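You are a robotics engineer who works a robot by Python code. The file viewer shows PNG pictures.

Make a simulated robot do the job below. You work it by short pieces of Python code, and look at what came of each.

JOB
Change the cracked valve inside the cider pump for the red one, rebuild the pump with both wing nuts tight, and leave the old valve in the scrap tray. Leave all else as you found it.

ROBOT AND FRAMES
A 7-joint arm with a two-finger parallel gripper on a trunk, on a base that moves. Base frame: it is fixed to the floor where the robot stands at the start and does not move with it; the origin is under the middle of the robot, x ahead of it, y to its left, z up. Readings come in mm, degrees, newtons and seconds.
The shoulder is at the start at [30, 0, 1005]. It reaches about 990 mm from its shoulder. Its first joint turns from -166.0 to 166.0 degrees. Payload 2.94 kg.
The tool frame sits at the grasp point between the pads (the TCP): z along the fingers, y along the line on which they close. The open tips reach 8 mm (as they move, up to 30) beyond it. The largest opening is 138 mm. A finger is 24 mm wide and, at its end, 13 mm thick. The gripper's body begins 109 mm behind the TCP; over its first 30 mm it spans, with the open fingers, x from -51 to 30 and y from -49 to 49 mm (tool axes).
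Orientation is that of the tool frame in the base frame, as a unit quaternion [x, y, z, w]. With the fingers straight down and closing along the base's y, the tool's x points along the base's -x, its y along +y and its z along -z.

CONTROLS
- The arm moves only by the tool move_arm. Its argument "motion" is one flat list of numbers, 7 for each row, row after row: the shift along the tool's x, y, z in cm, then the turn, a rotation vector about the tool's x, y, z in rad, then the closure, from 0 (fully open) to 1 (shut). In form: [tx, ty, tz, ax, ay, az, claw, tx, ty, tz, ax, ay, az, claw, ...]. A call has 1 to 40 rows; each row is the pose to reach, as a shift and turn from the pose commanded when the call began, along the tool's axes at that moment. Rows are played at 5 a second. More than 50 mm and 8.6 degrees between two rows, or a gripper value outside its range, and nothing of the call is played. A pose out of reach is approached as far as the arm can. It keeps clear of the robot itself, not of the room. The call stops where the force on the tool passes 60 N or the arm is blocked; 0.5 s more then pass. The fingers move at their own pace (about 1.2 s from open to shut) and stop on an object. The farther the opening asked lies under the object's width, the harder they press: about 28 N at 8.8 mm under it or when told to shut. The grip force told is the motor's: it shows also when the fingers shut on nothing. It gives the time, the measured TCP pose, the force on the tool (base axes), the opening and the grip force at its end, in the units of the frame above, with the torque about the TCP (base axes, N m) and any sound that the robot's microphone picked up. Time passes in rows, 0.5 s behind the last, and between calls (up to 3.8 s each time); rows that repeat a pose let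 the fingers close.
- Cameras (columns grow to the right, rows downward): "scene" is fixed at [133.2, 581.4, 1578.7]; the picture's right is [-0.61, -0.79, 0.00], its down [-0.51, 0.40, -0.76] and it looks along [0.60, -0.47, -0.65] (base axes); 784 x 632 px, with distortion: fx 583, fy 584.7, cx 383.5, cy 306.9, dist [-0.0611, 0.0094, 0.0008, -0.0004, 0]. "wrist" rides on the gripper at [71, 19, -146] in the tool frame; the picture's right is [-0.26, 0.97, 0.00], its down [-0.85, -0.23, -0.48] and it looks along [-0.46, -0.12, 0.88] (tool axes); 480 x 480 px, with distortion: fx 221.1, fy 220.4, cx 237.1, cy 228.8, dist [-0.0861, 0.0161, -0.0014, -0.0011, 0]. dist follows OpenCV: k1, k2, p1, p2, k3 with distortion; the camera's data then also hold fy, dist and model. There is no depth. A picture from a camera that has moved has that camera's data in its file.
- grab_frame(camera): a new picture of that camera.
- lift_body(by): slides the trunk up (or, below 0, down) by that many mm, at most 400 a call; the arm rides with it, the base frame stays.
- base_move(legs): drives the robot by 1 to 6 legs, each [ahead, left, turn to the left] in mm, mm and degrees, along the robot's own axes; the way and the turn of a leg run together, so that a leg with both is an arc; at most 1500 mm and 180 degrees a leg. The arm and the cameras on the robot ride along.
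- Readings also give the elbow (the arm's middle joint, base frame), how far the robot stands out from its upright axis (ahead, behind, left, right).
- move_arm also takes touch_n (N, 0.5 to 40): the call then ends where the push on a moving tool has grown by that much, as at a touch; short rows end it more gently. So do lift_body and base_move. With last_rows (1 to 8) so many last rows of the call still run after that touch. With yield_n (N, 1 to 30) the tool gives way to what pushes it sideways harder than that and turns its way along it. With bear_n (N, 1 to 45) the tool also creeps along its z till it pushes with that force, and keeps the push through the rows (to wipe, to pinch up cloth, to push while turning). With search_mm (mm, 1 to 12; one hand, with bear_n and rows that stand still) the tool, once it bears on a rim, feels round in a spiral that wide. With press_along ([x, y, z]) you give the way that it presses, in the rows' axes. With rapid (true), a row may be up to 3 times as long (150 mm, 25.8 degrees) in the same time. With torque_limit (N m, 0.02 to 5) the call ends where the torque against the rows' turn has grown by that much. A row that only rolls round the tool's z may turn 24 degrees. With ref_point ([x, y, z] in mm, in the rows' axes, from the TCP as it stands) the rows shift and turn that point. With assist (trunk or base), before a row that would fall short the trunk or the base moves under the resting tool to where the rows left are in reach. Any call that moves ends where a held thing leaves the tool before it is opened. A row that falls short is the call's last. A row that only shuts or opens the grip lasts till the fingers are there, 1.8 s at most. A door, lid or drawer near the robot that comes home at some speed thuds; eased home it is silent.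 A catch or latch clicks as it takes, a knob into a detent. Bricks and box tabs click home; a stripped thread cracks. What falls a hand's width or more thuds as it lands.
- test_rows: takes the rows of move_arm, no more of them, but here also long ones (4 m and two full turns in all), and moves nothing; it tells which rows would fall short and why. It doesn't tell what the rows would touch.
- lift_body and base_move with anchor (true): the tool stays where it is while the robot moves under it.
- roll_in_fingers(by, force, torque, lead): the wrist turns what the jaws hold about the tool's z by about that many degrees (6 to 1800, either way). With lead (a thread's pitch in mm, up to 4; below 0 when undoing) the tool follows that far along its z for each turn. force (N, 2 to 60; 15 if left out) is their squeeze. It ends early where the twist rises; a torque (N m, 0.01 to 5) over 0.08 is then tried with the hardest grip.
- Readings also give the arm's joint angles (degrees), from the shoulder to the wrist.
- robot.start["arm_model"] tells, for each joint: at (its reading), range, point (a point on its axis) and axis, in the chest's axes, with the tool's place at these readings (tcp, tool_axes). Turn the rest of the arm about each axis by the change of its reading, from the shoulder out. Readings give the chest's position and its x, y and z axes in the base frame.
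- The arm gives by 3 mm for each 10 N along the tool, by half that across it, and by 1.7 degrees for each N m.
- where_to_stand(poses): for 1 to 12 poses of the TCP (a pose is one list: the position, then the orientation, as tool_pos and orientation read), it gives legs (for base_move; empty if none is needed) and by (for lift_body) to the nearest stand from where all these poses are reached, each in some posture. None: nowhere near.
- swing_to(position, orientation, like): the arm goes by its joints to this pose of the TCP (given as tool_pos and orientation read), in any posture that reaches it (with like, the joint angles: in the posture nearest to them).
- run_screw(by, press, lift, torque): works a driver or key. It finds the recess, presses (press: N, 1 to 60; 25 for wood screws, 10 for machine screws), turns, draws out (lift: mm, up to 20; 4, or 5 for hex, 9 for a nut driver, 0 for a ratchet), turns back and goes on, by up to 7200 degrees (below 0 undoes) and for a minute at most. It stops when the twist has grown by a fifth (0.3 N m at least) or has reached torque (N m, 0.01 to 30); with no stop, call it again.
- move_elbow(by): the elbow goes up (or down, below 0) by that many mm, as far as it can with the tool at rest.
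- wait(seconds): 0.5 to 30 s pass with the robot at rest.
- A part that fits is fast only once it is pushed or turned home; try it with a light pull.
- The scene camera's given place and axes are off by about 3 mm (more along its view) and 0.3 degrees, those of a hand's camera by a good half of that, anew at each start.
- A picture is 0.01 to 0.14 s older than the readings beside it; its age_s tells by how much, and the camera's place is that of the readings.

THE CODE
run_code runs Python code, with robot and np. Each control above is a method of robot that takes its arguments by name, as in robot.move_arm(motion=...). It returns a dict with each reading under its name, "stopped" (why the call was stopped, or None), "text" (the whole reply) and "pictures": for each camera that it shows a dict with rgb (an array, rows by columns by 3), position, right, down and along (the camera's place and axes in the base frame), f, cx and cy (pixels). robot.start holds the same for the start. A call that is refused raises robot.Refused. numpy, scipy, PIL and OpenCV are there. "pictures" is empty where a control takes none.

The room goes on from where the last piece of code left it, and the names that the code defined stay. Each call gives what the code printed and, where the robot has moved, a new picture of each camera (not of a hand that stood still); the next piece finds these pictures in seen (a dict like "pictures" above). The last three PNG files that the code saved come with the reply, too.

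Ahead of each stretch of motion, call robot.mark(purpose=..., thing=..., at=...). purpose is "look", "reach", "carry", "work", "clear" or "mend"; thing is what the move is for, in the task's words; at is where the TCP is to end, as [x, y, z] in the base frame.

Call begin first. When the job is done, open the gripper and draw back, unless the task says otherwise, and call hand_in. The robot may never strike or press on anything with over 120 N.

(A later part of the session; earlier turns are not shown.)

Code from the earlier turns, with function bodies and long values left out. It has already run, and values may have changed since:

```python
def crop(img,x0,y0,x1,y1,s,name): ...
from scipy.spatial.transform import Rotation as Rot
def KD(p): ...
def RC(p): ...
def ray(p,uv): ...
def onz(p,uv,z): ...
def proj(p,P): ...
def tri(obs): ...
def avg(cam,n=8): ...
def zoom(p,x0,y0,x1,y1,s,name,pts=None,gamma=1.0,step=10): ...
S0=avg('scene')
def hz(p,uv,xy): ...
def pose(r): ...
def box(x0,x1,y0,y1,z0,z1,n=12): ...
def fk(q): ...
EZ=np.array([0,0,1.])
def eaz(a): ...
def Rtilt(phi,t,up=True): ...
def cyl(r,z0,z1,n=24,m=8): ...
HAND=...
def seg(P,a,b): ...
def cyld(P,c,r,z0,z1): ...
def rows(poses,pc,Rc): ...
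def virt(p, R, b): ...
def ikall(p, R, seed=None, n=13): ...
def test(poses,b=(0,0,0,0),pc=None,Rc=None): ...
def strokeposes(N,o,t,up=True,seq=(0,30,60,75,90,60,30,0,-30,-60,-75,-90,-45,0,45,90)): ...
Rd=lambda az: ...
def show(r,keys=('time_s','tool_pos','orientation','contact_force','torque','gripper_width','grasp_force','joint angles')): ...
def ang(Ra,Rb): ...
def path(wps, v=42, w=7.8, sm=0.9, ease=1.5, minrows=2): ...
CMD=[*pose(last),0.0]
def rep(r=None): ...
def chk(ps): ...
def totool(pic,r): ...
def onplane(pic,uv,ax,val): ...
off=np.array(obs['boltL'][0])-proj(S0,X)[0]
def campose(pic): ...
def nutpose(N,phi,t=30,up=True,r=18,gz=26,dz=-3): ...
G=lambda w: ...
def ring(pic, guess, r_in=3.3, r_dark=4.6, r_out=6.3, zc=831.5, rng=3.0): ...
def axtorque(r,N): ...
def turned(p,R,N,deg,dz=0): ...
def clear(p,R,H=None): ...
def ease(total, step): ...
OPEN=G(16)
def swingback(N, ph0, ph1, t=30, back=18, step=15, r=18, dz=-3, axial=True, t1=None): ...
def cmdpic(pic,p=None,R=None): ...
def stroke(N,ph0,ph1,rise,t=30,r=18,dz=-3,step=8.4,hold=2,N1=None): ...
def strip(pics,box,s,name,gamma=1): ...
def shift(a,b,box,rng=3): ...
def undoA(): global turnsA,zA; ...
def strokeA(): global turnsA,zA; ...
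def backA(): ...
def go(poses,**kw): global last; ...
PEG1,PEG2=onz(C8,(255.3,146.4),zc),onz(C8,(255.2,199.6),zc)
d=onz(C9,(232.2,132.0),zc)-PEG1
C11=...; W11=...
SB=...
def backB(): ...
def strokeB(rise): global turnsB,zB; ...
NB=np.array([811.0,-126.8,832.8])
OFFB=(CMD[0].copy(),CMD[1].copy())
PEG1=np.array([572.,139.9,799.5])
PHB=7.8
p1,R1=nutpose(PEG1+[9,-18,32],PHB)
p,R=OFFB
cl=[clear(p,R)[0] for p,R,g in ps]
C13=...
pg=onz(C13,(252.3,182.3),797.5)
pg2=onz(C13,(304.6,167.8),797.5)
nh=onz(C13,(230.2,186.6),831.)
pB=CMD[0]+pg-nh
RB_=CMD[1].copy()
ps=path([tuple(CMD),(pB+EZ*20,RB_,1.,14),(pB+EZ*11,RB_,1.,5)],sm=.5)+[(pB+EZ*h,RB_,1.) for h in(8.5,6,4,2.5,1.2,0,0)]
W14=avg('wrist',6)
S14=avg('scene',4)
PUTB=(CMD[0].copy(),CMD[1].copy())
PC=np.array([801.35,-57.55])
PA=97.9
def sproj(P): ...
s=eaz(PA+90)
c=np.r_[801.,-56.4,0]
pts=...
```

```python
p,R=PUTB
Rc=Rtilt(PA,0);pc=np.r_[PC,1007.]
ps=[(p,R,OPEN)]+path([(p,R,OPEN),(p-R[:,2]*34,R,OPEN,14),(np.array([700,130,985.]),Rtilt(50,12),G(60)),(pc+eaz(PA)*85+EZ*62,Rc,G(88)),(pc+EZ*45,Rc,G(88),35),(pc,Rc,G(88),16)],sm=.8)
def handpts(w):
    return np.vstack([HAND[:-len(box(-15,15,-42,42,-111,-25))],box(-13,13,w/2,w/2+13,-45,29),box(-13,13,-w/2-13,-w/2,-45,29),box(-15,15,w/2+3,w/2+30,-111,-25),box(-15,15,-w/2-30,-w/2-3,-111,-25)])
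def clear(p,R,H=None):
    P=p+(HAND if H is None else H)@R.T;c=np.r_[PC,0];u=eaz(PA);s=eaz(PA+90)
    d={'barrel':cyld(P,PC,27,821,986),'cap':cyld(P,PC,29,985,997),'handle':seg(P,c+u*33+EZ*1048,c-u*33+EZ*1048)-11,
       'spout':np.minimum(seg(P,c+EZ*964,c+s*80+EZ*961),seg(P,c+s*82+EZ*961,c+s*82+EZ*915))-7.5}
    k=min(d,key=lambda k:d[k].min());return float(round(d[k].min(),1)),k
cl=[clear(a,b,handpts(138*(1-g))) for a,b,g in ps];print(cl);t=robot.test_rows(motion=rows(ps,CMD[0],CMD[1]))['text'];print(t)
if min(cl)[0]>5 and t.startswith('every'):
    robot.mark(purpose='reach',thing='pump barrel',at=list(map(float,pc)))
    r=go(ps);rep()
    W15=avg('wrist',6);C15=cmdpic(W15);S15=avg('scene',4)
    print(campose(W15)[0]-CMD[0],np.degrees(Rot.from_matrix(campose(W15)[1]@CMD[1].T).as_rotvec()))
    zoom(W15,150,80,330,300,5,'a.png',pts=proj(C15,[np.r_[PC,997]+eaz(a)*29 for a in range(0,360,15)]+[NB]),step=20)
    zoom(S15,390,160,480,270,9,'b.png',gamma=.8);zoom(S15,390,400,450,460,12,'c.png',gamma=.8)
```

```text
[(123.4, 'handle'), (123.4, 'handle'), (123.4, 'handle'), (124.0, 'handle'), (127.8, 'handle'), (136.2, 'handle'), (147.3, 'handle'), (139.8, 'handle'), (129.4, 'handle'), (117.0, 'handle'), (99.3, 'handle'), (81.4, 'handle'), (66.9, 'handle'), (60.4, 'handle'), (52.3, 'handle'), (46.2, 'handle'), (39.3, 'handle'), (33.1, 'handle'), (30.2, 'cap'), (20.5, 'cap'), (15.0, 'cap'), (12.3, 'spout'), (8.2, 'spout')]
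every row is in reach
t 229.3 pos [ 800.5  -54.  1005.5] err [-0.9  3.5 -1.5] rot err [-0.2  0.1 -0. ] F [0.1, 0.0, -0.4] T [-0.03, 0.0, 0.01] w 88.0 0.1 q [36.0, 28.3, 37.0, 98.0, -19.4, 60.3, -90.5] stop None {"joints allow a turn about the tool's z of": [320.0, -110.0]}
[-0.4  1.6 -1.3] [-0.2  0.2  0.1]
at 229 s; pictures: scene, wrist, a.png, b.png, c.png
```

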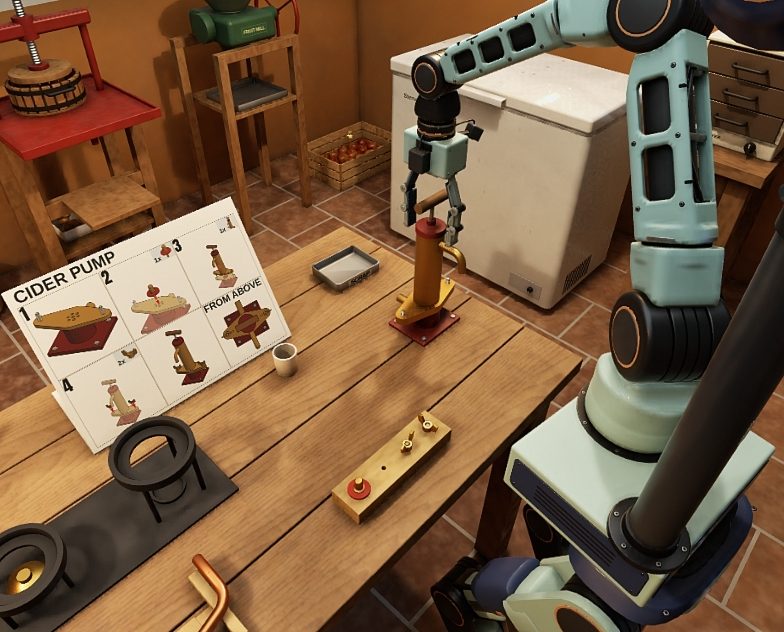

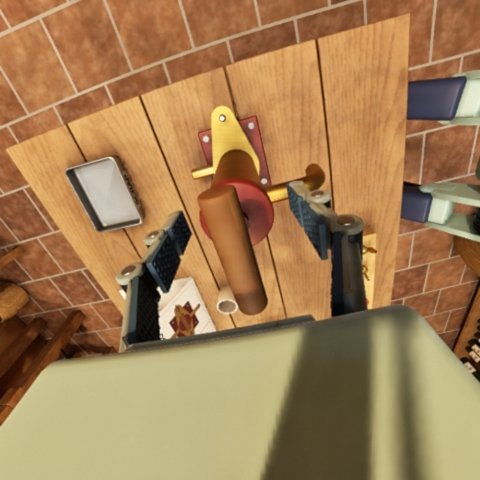

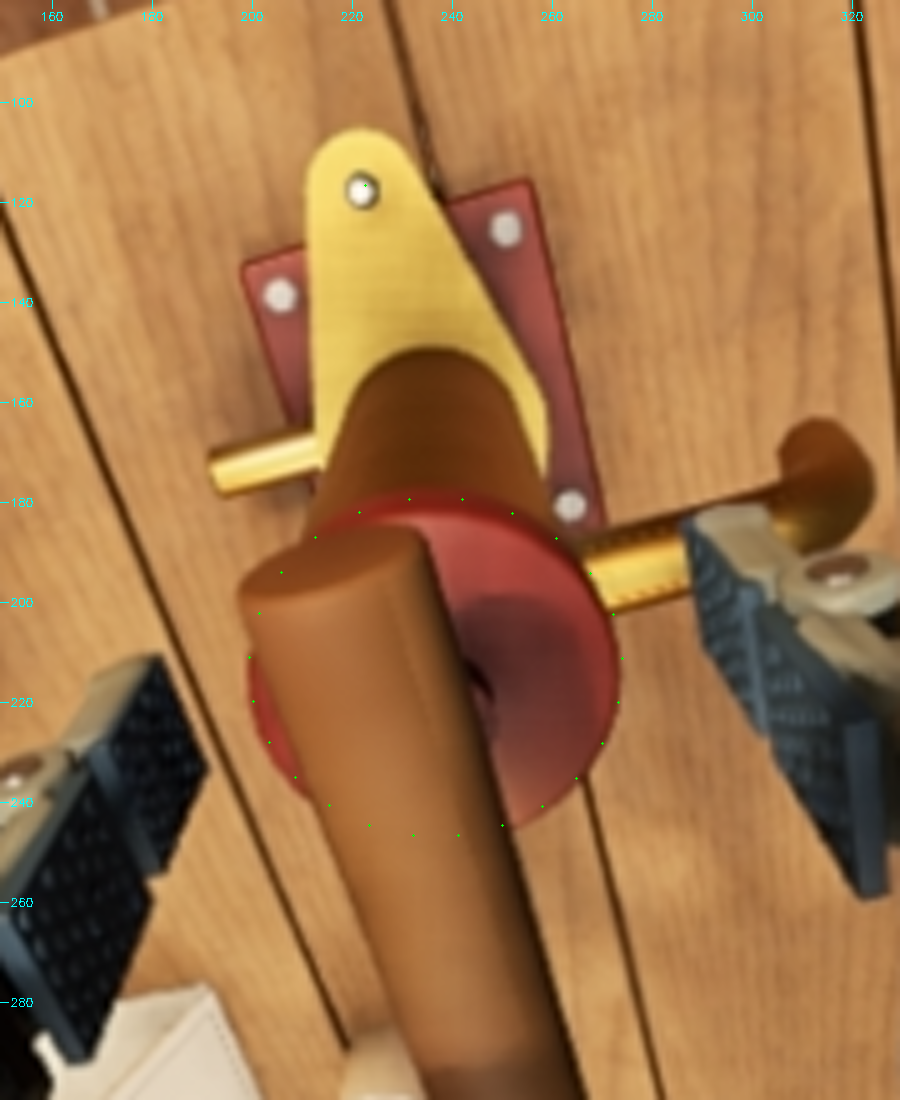

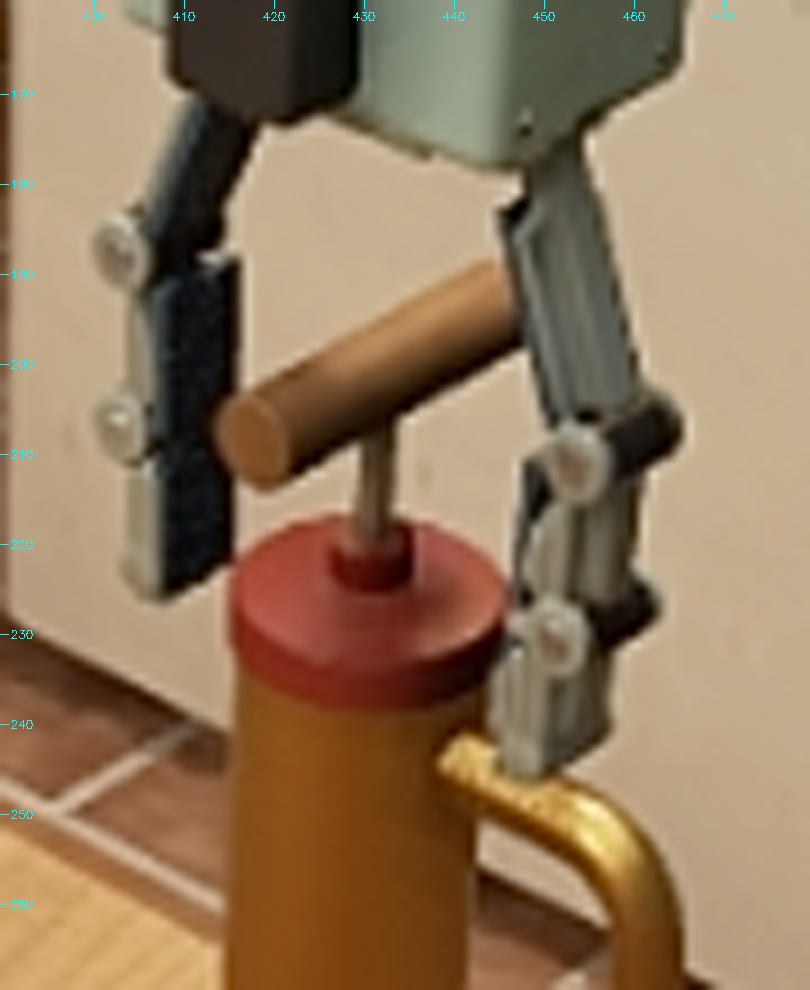

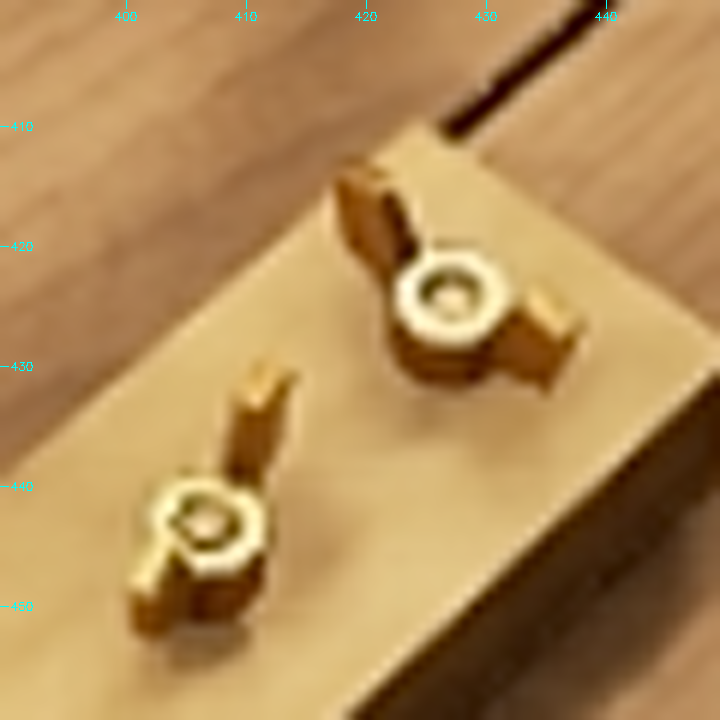

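```python
pc=np.r_[PC,1009.5]+[.2,.5,0]
r=go([(pc,Rc,G(76)),(pc,Rc,1.),(pc,Rc,1.),(pc,Rc,1.)]);rep()
W16=avg('wrist',8);S16=avg('scene',8);GRIPC=(pc.copy(),Rc.copy())
robot.mark(purpose='carry',thing='pump barrel',at=[770.,160.,950.])
r=go([(pc+EZ*h,Rc,1.) for h in(2,6,11,16,21,26,31,36,41,46,50,50,50)],touch_n=20);rep()
W17=avg('wrist',8);S17=avg('scene',8)
strip([W16,W17],(185,95,285,205),6,'a.png');strip([S16,S17],(385,255,470,350),7,'b.png',.7)
```

```text
t 230.4 pos [ 801.2  -54.1 1008.4] err [-0.4  2.9 -1.1] rot err [ 0.1  0.5 -0. ] F [-2.3, 0.0, -0.1] T [-0.06, 0.06, 0.01] w 57.7 27.9 q [36.0, 28.5, 37.0, 97.4, -19.1, 61.0, -90.6] stop None {'mean force': [-2.65, 0.02, 0.75], "joints allow a turn about the tool's z of": [320.0, -110.0]}
t 234.0 pos [ 801.9  -54.2 1059.1] err [ 0.3  2.8 -0.4] rot err [0.2 0.3 0.1] F [-0.1, 0.7, -11.9] T [0.04, -0.04, 0.03] w 57.7 28.1 q [37.1, 24.8, 38.3, 93.5, -16.2, 67.5, -92.9] stop None {'mean force': [-0.19, 0.15, -11.8], "joints allow a turn about the tool's z of": [280.0, -110.0]}
at 234 s; pictures: scene, wrist, a.png, b.png
```

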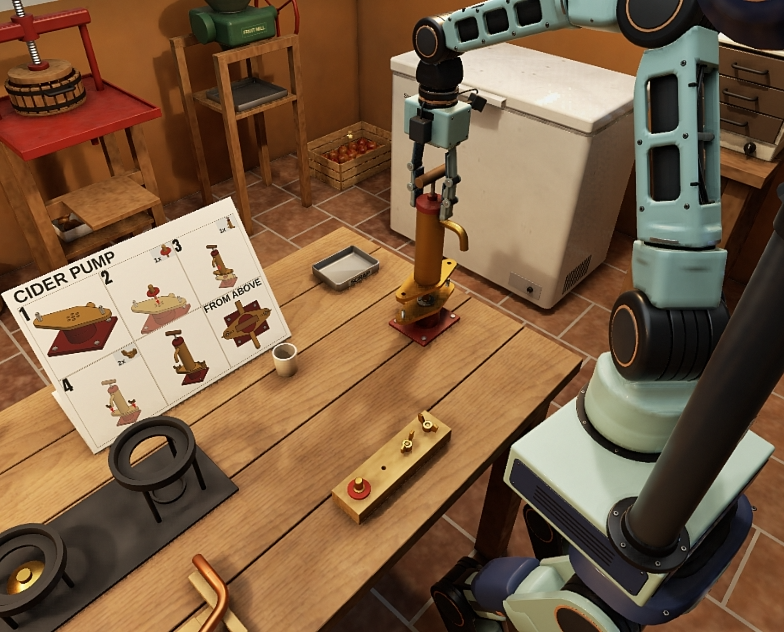

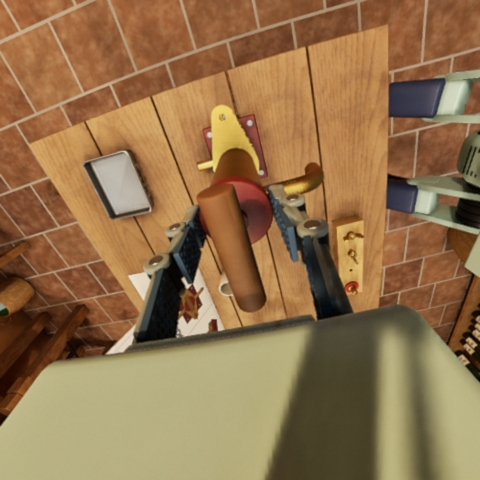

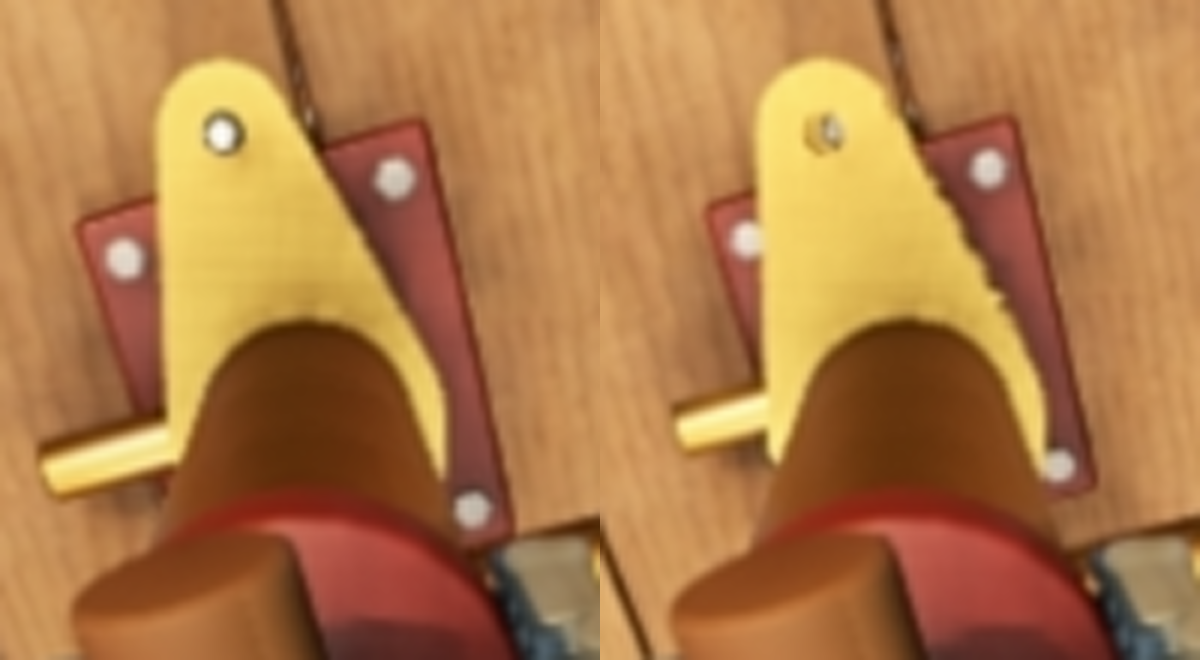

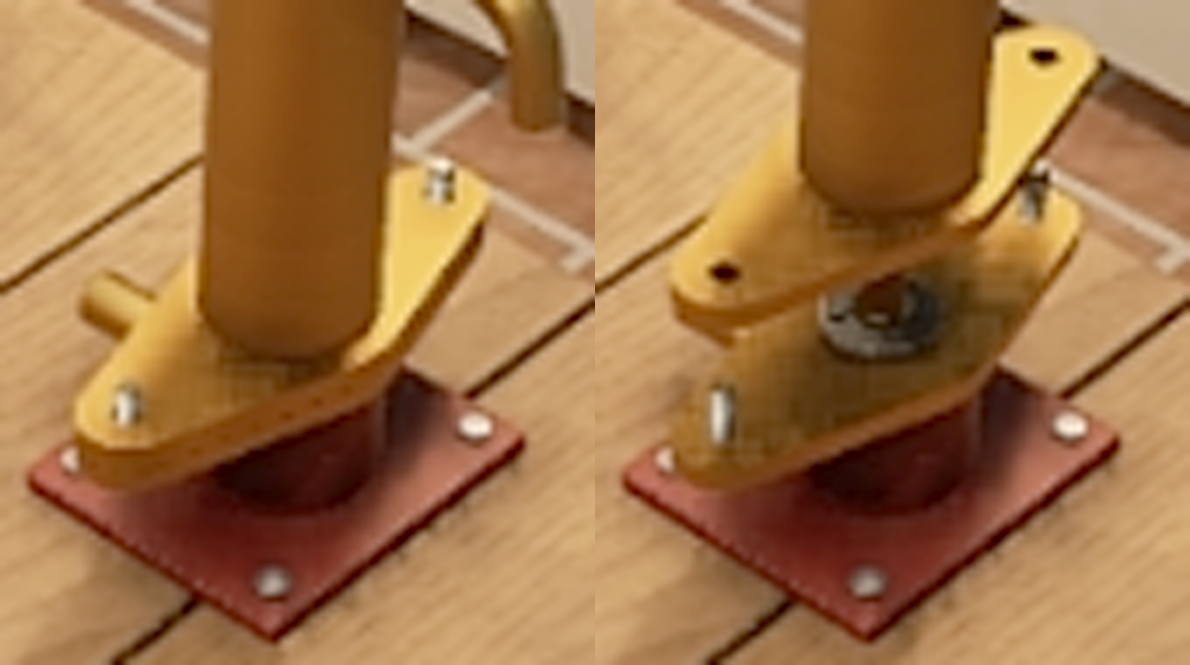

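```python
park=np.array([770.,160.,949.5])
ps=path([tuple(CMD),(np.array([775,130,1060.]),Rc,1.,36),(park+EZ*70,Rc,1.,30),(park+EZ*9,Rc,1.,22)],sm=.9)
print(np.array([q[0] for q in ps]))
r=go(ps);rep()
r=go([(park+EZ*h,Rc,1.) for h in(6,3.5,1.5,0,-1.5,-3,-4.5,-6,-7.5)],touch_n=10);rep();print(CMD[0])
W18=avg('wrist',8);S18=avg('scene',8)
zoom(S18,310,215,470,400,5,'a.png',gamma=.8,step=20);zoom(S18,400,275,455,320,16,'b.png',gamma=.7,step=5)
```

```text
[[ 800.4  -48.7 1059.5]
 [ 796.7  -22.7 1059.6]
 [ 791.7   12.4 1059.7]
 [ 786.9   46.3 1059.8]
 [ 781.8   81.9 1059.8]
 [ 777.   115.7 1057.6]
 [ 773.4  139.6 1044.6]
 [ 770.8  154.9 1022.3]
 [ 770.1  159.7 1001. ]
 [ 770.   160.   979.5]
 [ 770.   160.   963.6]
 [ 770.   160.   958.5]]
t 236.8 pos [769.  163.3 956.3] err [-1.   3.3 -2.2] rot err [0.1 0.1 0.5] F [0.1, -0.4, -11.2] T [-0.01, -0.04, 0.0] w 57.7 27.2 q [12.2, 31.2, 39.1, 104.0, -23.9, 53.3, -60.9] stop None {"joints allow a turn about the tool's z of": [300.0, -140.0]}
STOP stopped in row 8: the force on the tool changed by as much as was asked; the commanded pose now lies on the row's line, as far along as the tool got
t 238.8 pos [769.7 163.7 949.5] err [-0.3  3.7  0. ] rot err [0.1 0.1 0.5] F [0.7, -0.1, -11.1] T [0.06, -0.03, -0.03] w 57.7 27.1 q [11.8, 31.9, 38.6, 104.1, -24.4, 52.6, -60.6] stop stopped in row 8: the force on the tool changed by as much as was asked; the commanded pose now lies on the row's line, as far along as the tool got {"joints allow a turn about the tool's z of": [300.0, -140.0], 'stopped in row 8': "the force on the tool changed by as much as was asked; the commanded pose now lies on the row's line, as far along as the tool got"}
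[770.  160.  949.5]
at 239 s; pictures: scene, wrist, a.png, b.png
```

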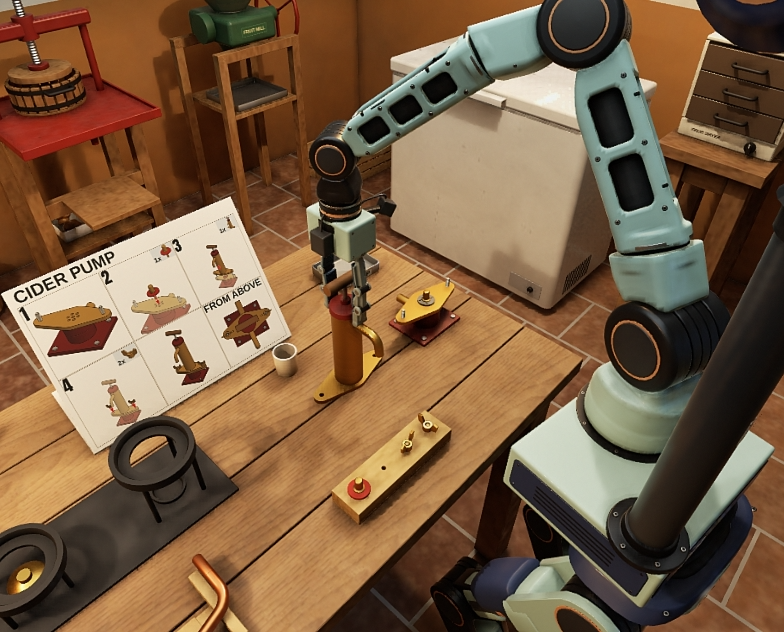

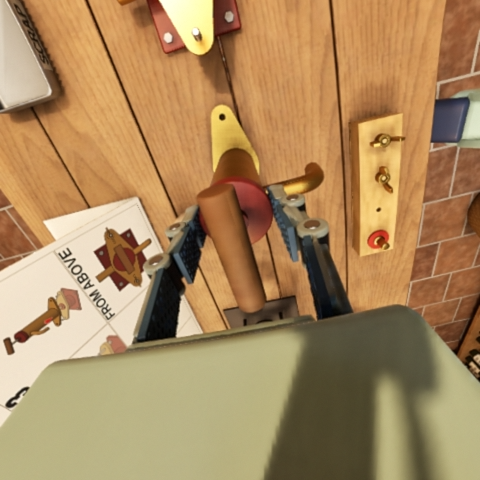

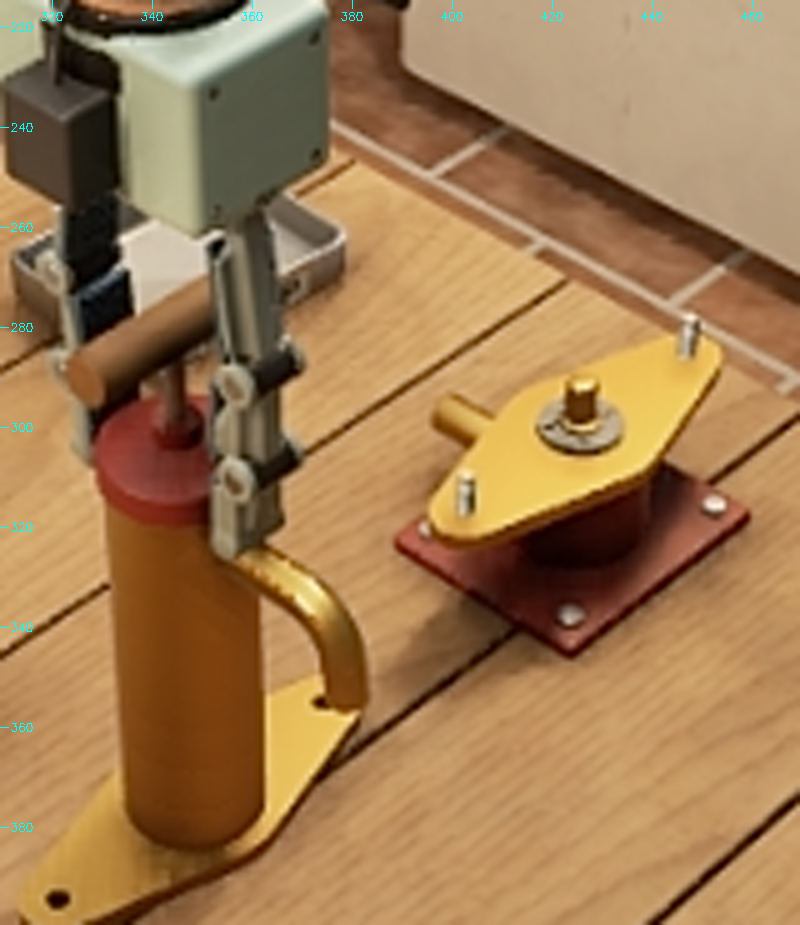

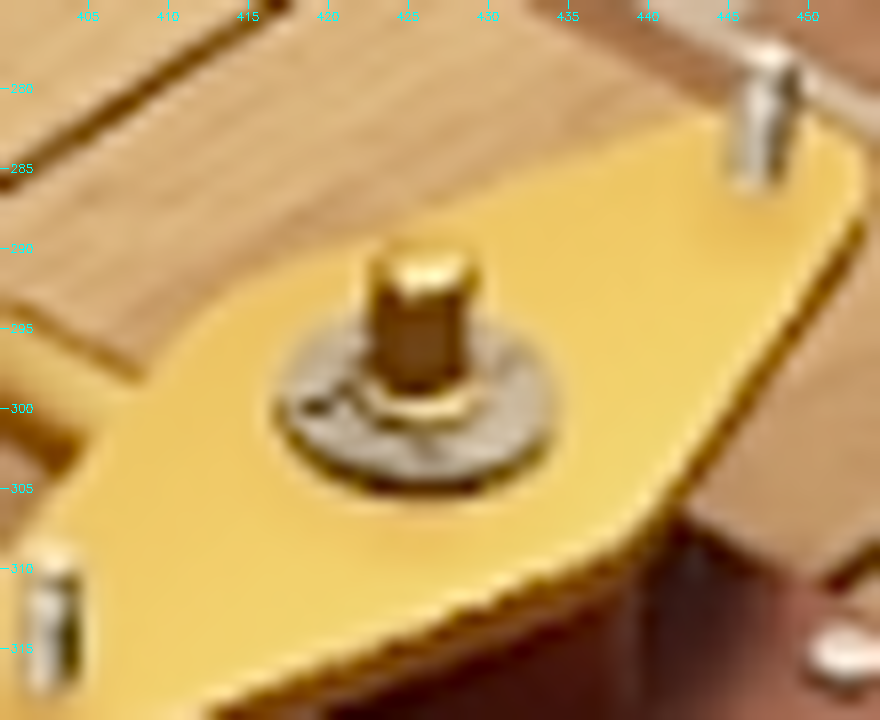

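```python
CMD[0]=np.array([770.,160.,950.7])
print('knob top',hz(S18,np.array((425.8,291.3))-off,[801.5,-57]),'disc',hz(S18,np.array((425.5,299.3))-off,[801.5,-57]),'washer',hz(S18,np.array((425.7,298.3))-off,[801.5,-57]))
PARK=(np.array([770.,160.,948.7]),Rc.copy());PC0=PC.copy()
def clearP(p,R,H=None):
    return clear(p-np.r_[np.array([770,160.])-PC0,-59],R,H)
Rv=Rtilt(PA-90,0)
pv=np.r_[PC0,822+29.5]
p=PARK[0]
ps=[(p,Rc,1.),(p,Rc,G(86))]+path([(p,Rc,G(86)),(p+EZ*42,Rc,G(86),22),(p+EZ*48-eaz(PA)*85,Rc,G(80),36),(pv+[0,15,95],Rtilt(PA-65,0),G(40)),(pv+EZ*32,Rv,G(34),25)],sm=.8)
cl=[clearP(a,b,handpts(138*(1-g))) for a,b,g in ps[1:]];print(cl);t=robot.test_rows(motion=rows(ps,CMD[0],CMD[1]))['text'];print(t)
if min(cl)[0]>5 and t.startswith('every'):
    robot.mark(purpose='clear',thing='pump barrel',at=list(map(float,p+EZ*42)))
    robot.mark(purpose='reach',thing='cracked valve',at=list(map(float,pv)))
    r=go(ps);rep()
    W19=avg('wrist',6);C19=cmdpic(W19);S19=avg('scene',4)
    print(campose(W19)[0]-CMD[0],np.degrees(Rot.from_matrix(campose(W19)[1]@CMD[1].T).as_rotvec()))
    zoom(W19,140,135,330,245,6,'a.png',pts=proj(C19,[np.r_[PC0,817.5]+eaz(a)*18 for a in range(0,360,15)]+[np.r_[PC0,838],[811,-126.8,832],[791.7,11.7,832]]),step=10)
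```

```text
knob top [802.  -56.5 838.5] disc [801.7 -56.8 817.6] washer [801.5 -57.  820.3]
[(8.8, 'spout'), (14.0, 'cap'), (14.6, 'cap'), (24.9, 'cap'), (30.7, 'handle'), (36.8, 'handle'), (46.6, 'handle'), (52.5, 'handle'), (60.0, 'handle'), (65.9, 'handle'), (69.7, 'handle'), (76.3, 'handle'), (86.1, 'handle'), (97.7, 'handle'), (108.8, 'handle'), (115.3, 'handle'), (121.8, 'handle'), (125.9, 'handle'), (126.9, 'handle')]
every row is in reach
t 244.3 pos [802.  -55.1 882.4] err [ 0.6  2.4 -1.1] rot err [0.1 0.  0.1] F [-0.5, 0.1, 0.3] T [0.03, -0.03, -0.03] w 34.2 0.1 q [17.8, 35.9, 12.6, 103.0, -10.8, 42.4, -7.6] stop None {"joints allow a turn about the tool's z of": [230.0, -200.0]}
[ 0.6  3.2 -1.4] [0.1 0.  0.3]
at 244 s; pictures: scene, wrist, a.png
```

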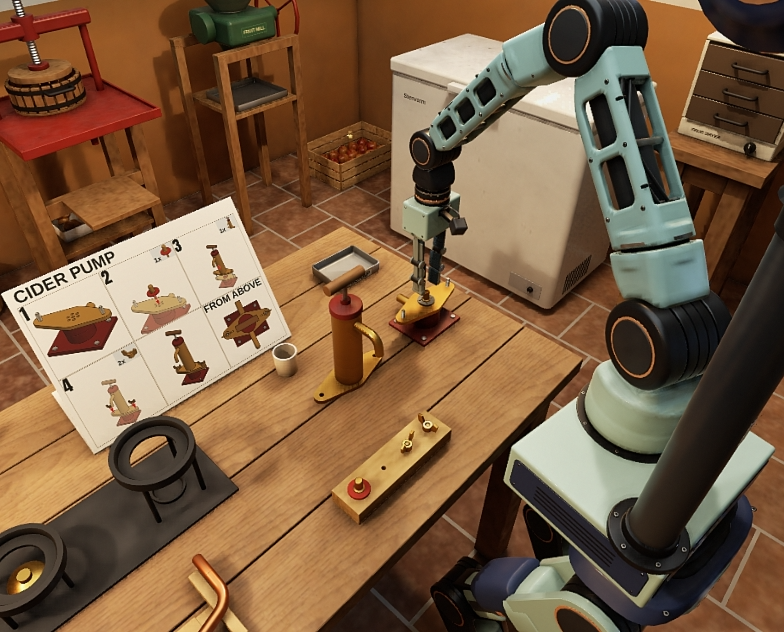

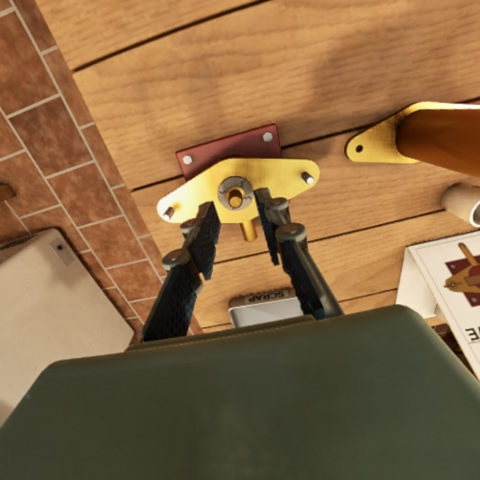

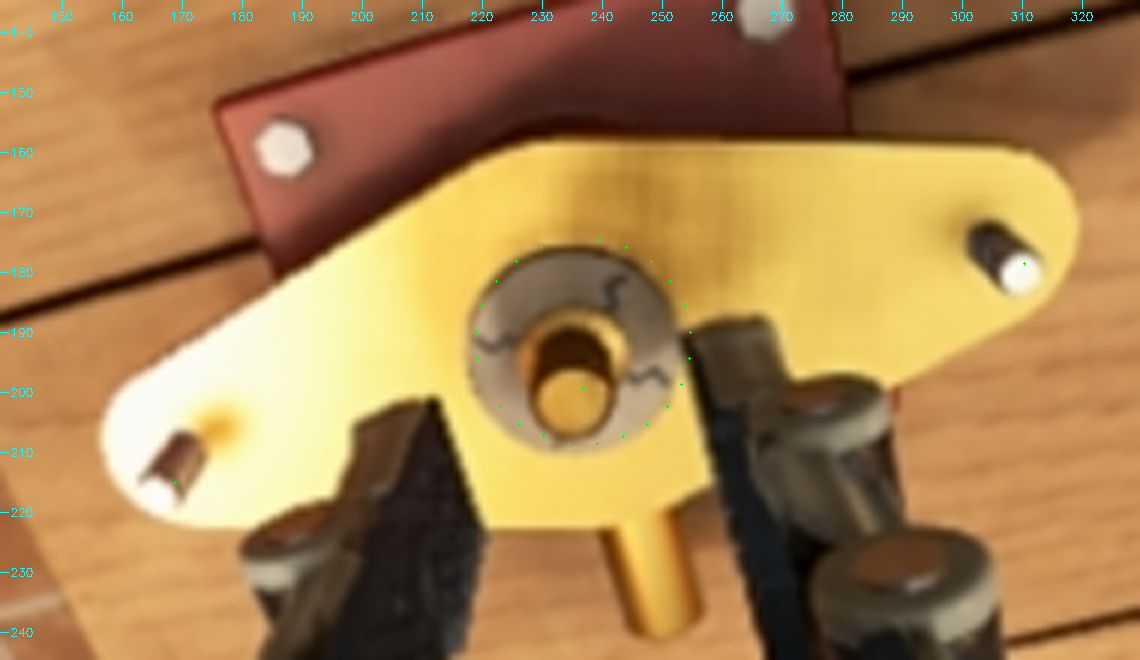

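```python
kn=onz(C19,(235.0,201.5),839);dc=onz(C19,(235.0,193.2),818);sa=onz(C19,(309.5,180.2),832);sb=onz(C19,(166.2,217),832);print(kn,dc,sa,sb,(sa+sb)/2,np.linalg.norm(sa-sb))
vc=(kn+dc)/2+Rv@[-.6,.7,0]
pv=np.r_[vc[:2],853.]
ps=path([tuple(CMD),(pv+EZ*14,Rv,G(30),14),(pv,Rv,G(28),10)],sm=.5)
r=go(ps,touch_n=6);rep()
if not r['stopped']:
    r=go([(pv,Rv,1.)]*3);rep()
    W20=avg('wrist',6);GRIPV=pv.copy()
    robot.mark(purpose='carry',thing='cracked valve',at=[1045.,-30.,800.])
    r=go([(pv+EZ*h,Rv,1.) for h in(2,6,11,16,21,26,31,36,41,45)],touch_n=12);rep()
    W21=avg('wrist',6);C21=cmdpic(W21);S21=avg('scene',8)
    strip([W20,W21],(200,155,275,230),8,'a.png');zoom(S21,400,255,455,320,14,'b.png',gamma=.7,step=5)
```

```text
[802.9 -59.4 839. ] [802.2 -59.4 818. ] [793.4  11.  832. ] [ 813.  -129.9  832. ] [803.2 -59.5 832. ] 142.31108813929728
t 246.2 pos [803.5 -55.6 852.1] err [ 0.5  3.  -0.9] rot err [-0.   0.2  0.1] F [-0.6, 0.0, 1.2] T [0.0, 0.04, 0.0] w 28.7 0.0 q [17.1, 39.4, 11.7, 102.8, -11.6, 39.1, -7.0] stop None {"joints allow a turn about the tool's z of": [230.0, -200.0]}
t 247.4 pos [804.4 -55.6 853.9] err [1.4 3.  0.9] rot err [-0.   0.1  0.1] F [-0.2, 0.0, 1.9] T [-0.09, 0.01, -0.02] w 13.4 28.1 q [17.0, 39.3, 11.7, 102.8, -11.6, 39.2, -6.9] stop None {'mean force': [-0.25, 0.43, 1.85], "joints allow a turn about the tool's z of": [230.0, -200.0]}
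t 249.8 pos [803.2 -56.8 896.3] err [ 0.2  1.8 -1.7] rot err [-0.   0.1  0.1] F [-0.1, -0.6, 0.3] T [-0.02, -0.01, 0.0] w 13.4 27.5 q [19.2, 34.8, 14.2, 102.4, -11.4, 44.3, -7.3] stop None {"joints allow a turn about the tool's z of": [230.0, -200.0]}
at 250 s; pictures: scene, wrist, a.png, b.png
```

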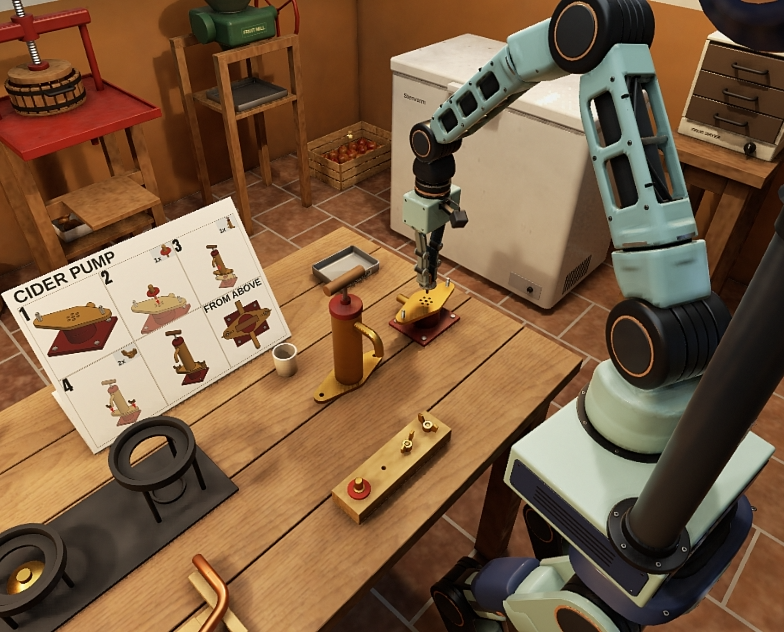

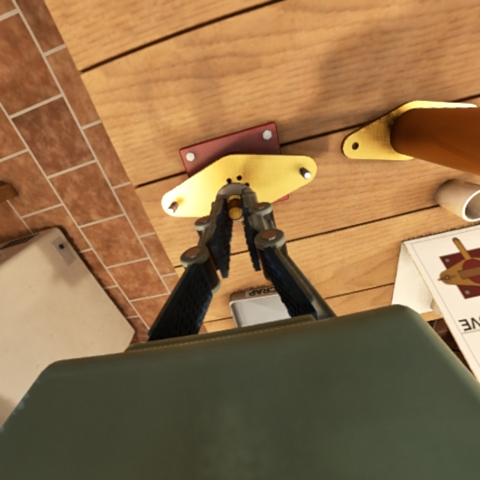

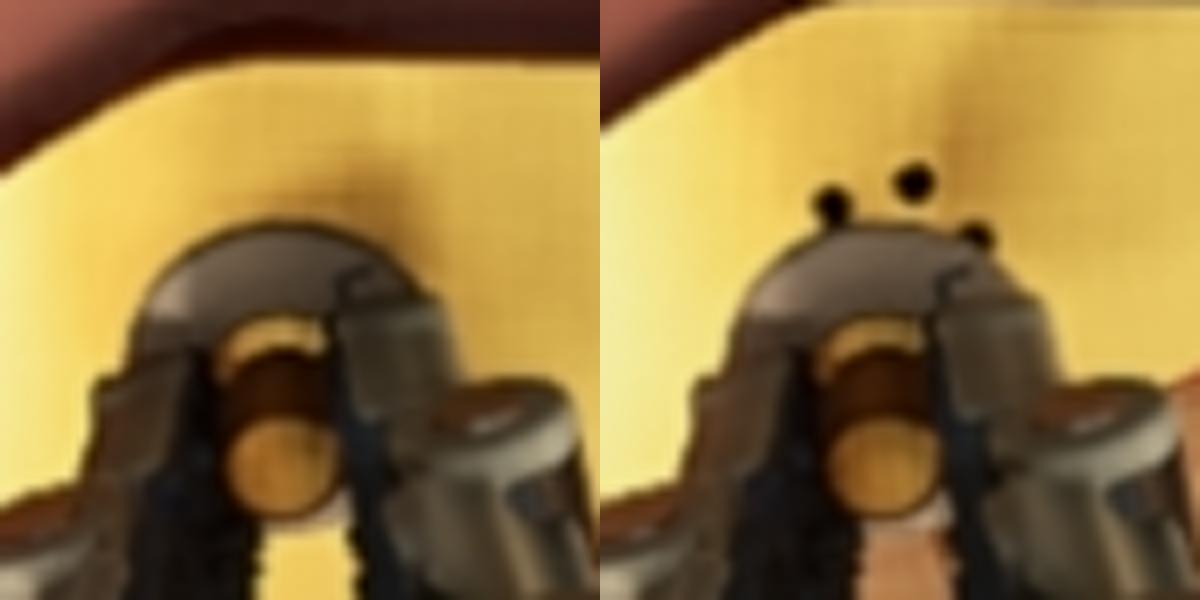

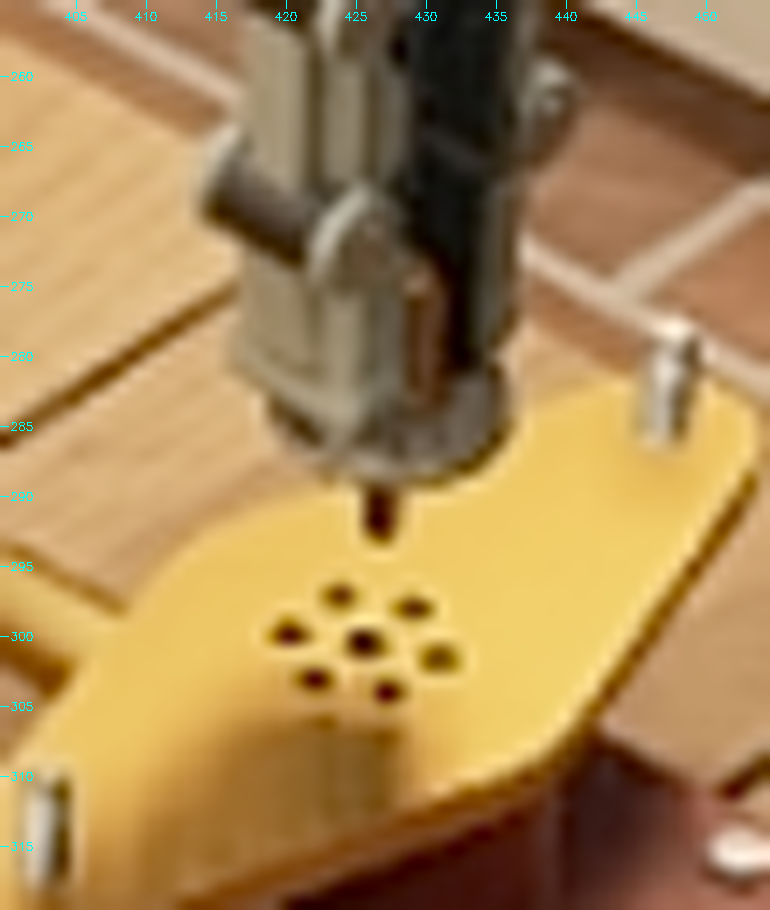

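```python
zoom(W11,355,15,480,165,6,'a.png',step=10);zoom(W15,55,145,155,245,8,'b.png',step=10)
tr=[onz(S0,np.array(uv)-off,775) for uv in [(311.5,265),(337,285),(379,262),(351.5,244.5)]];print(np.array(tr),np.mean(tr,0))
print('floor corner',tri([(S0,np.array((352,251))-off),(W11,(441,45))]))
```

```text
[[1095.9   34.4  775. ]
 [ 997.6   30.3  775. ]
 [1008.8  -96.8  775. ]
 [1107.   -88.2  775. ]] [1052.3  -30.1  775. ]
floor corner (array([1014.4,  -23. ,  838.3]), [3.55, 3.55])
at 250 s; pictures: a.png, b.png
```

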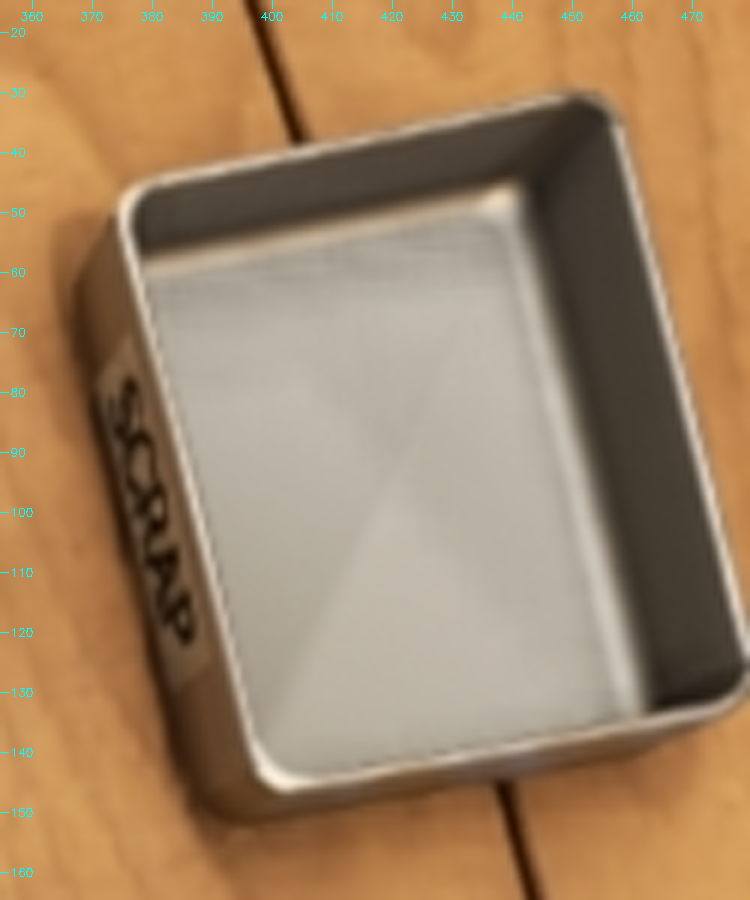

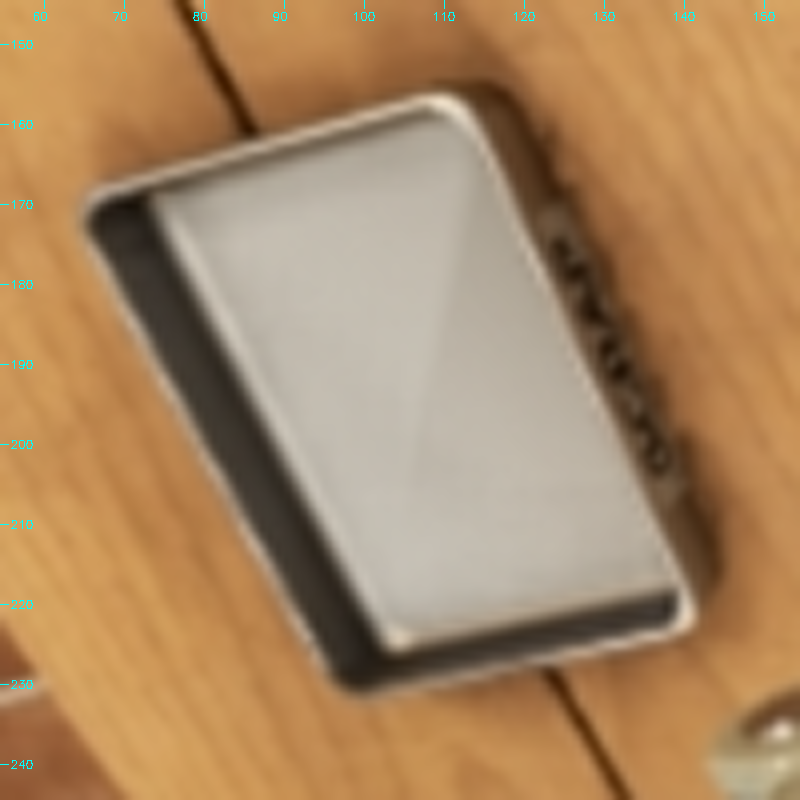

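```python
cs=[tri([(C11,a),(C15,b)]) for a,b in[((376,46.5),(141,222)),((455,31),(97,231)),((399.5,145),(112,157)),((478.5,130.5),(65.5,169.5))]]
for c in cs:print(c)
TC=np.mean([c[0] for c in cs],0);print(TC)
Rt=Rtilt(PA+90,38,False)
tip=np.array([TC[0]+16,TC[1]+2,757.])
pt=tip-Rt[:,2]*64
ps=path([tuple(CMD),(np.array([900,-48,905.]),Rtilt(PA+90,12,False),1.,36),(pt+[-8,0,62],Rt,1.,36),(pt+EZ*9,Rt,1.,20)],sm=.9)
def minz_over(ps,H,xy,r):
    m=1e9
    for p,R,g in ps:
        P=p+H@R.T;k=np.linalg.norm(P[:,:2]-xy,axis=1)<r
        if k.any():m=min(m,P[k,2].min())
    return m
H=handpts(14);print('lowest hand point over the pump base',minz_over(ps[3:]+[(pt,Rt,1)],H,PC0,95),'barrel clear',min(clearP(a,b,H) for a,b,g in ps))
t=robot.test_rows(motion=rows(ps+[(pt-EZ*5,Rt,1)],CMD[0],CMD[1]))['text'];print(t)
if t.startswith('every') and abs(TC[0]-1052)<15 and abs(TC[1]+30)<12:
    r=go(ps);rep()
    r=go([(pt+EZ*h,Rt,1.) for h in(6,3.5,1.5,0,-1.5,-3,-4.5,-6)],touch_n=3);rep();print(CMD[0]-pt)
    S22=avg('scene',6);zoom(S22,295,205,405,300,9,'a.png',gamma=.8)
```

```text
(array([998. ,  33.2, 777.6]), [1.32, 1.32])
(array([1097.4,   42.8,  773.7]), [2.38, 2.38])
(array([1012.3,  -91.5,  770.2]), [1.38, 1.38])
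(array([1104.6,  -84.6,  774.4]), [0.93, 0.93])
[1053.1  -25.   774. ]
lowest hand point over the pump base 861.7842231198065 barrel clear (129.8, 'handle')
every row is in reach
t 252.6 pos [1031.4  -25.9  814.2] err [ 1.4  2.5 -2.2] rot err [-0.1  0.1  0.3] F [1.0, -0.4, -1.7] T [-0.01, -0.04, 0.0] w 13.4 28.1 q [16.8, 57.6, 15.1, 86.9, -11.6, 0.4, -9.3] stop None {"joints allow a turn about the tool's z of": [350.0, -310.0]}
STOP stopped in row 4: the force on the tool changed by as much as was asked; the commanded pose now lies on the row's line, as far along as the tool got
t 253.8 pos [1030.3  -24.5  811.9] err [ 0.3  3.9 -0.8] rot err [-0.1  0.1  0.3] F [-0.5, 0.4, 0.9] T [0.02, -0.04, 0.04] w 13.4 28.3 q [16.8, 57.9, 15.0, 86.7, -11.6, 0.1, -9.4] stop stopped in row 4: the force on the tool changed by as much as was asked; the commanded pose now lies on the row's line, as far along as the tool got {"joints allow a turn about the tool's z of": [350.0, -310.0], 'stopped in row 4': "the force on the tool changed by as much as was asked; the commanded pose now lies on the row's line, as far along as the tool got"}
[0.  0.  5.3]
at 254 s; pictures: scene, wrist, a.png
```

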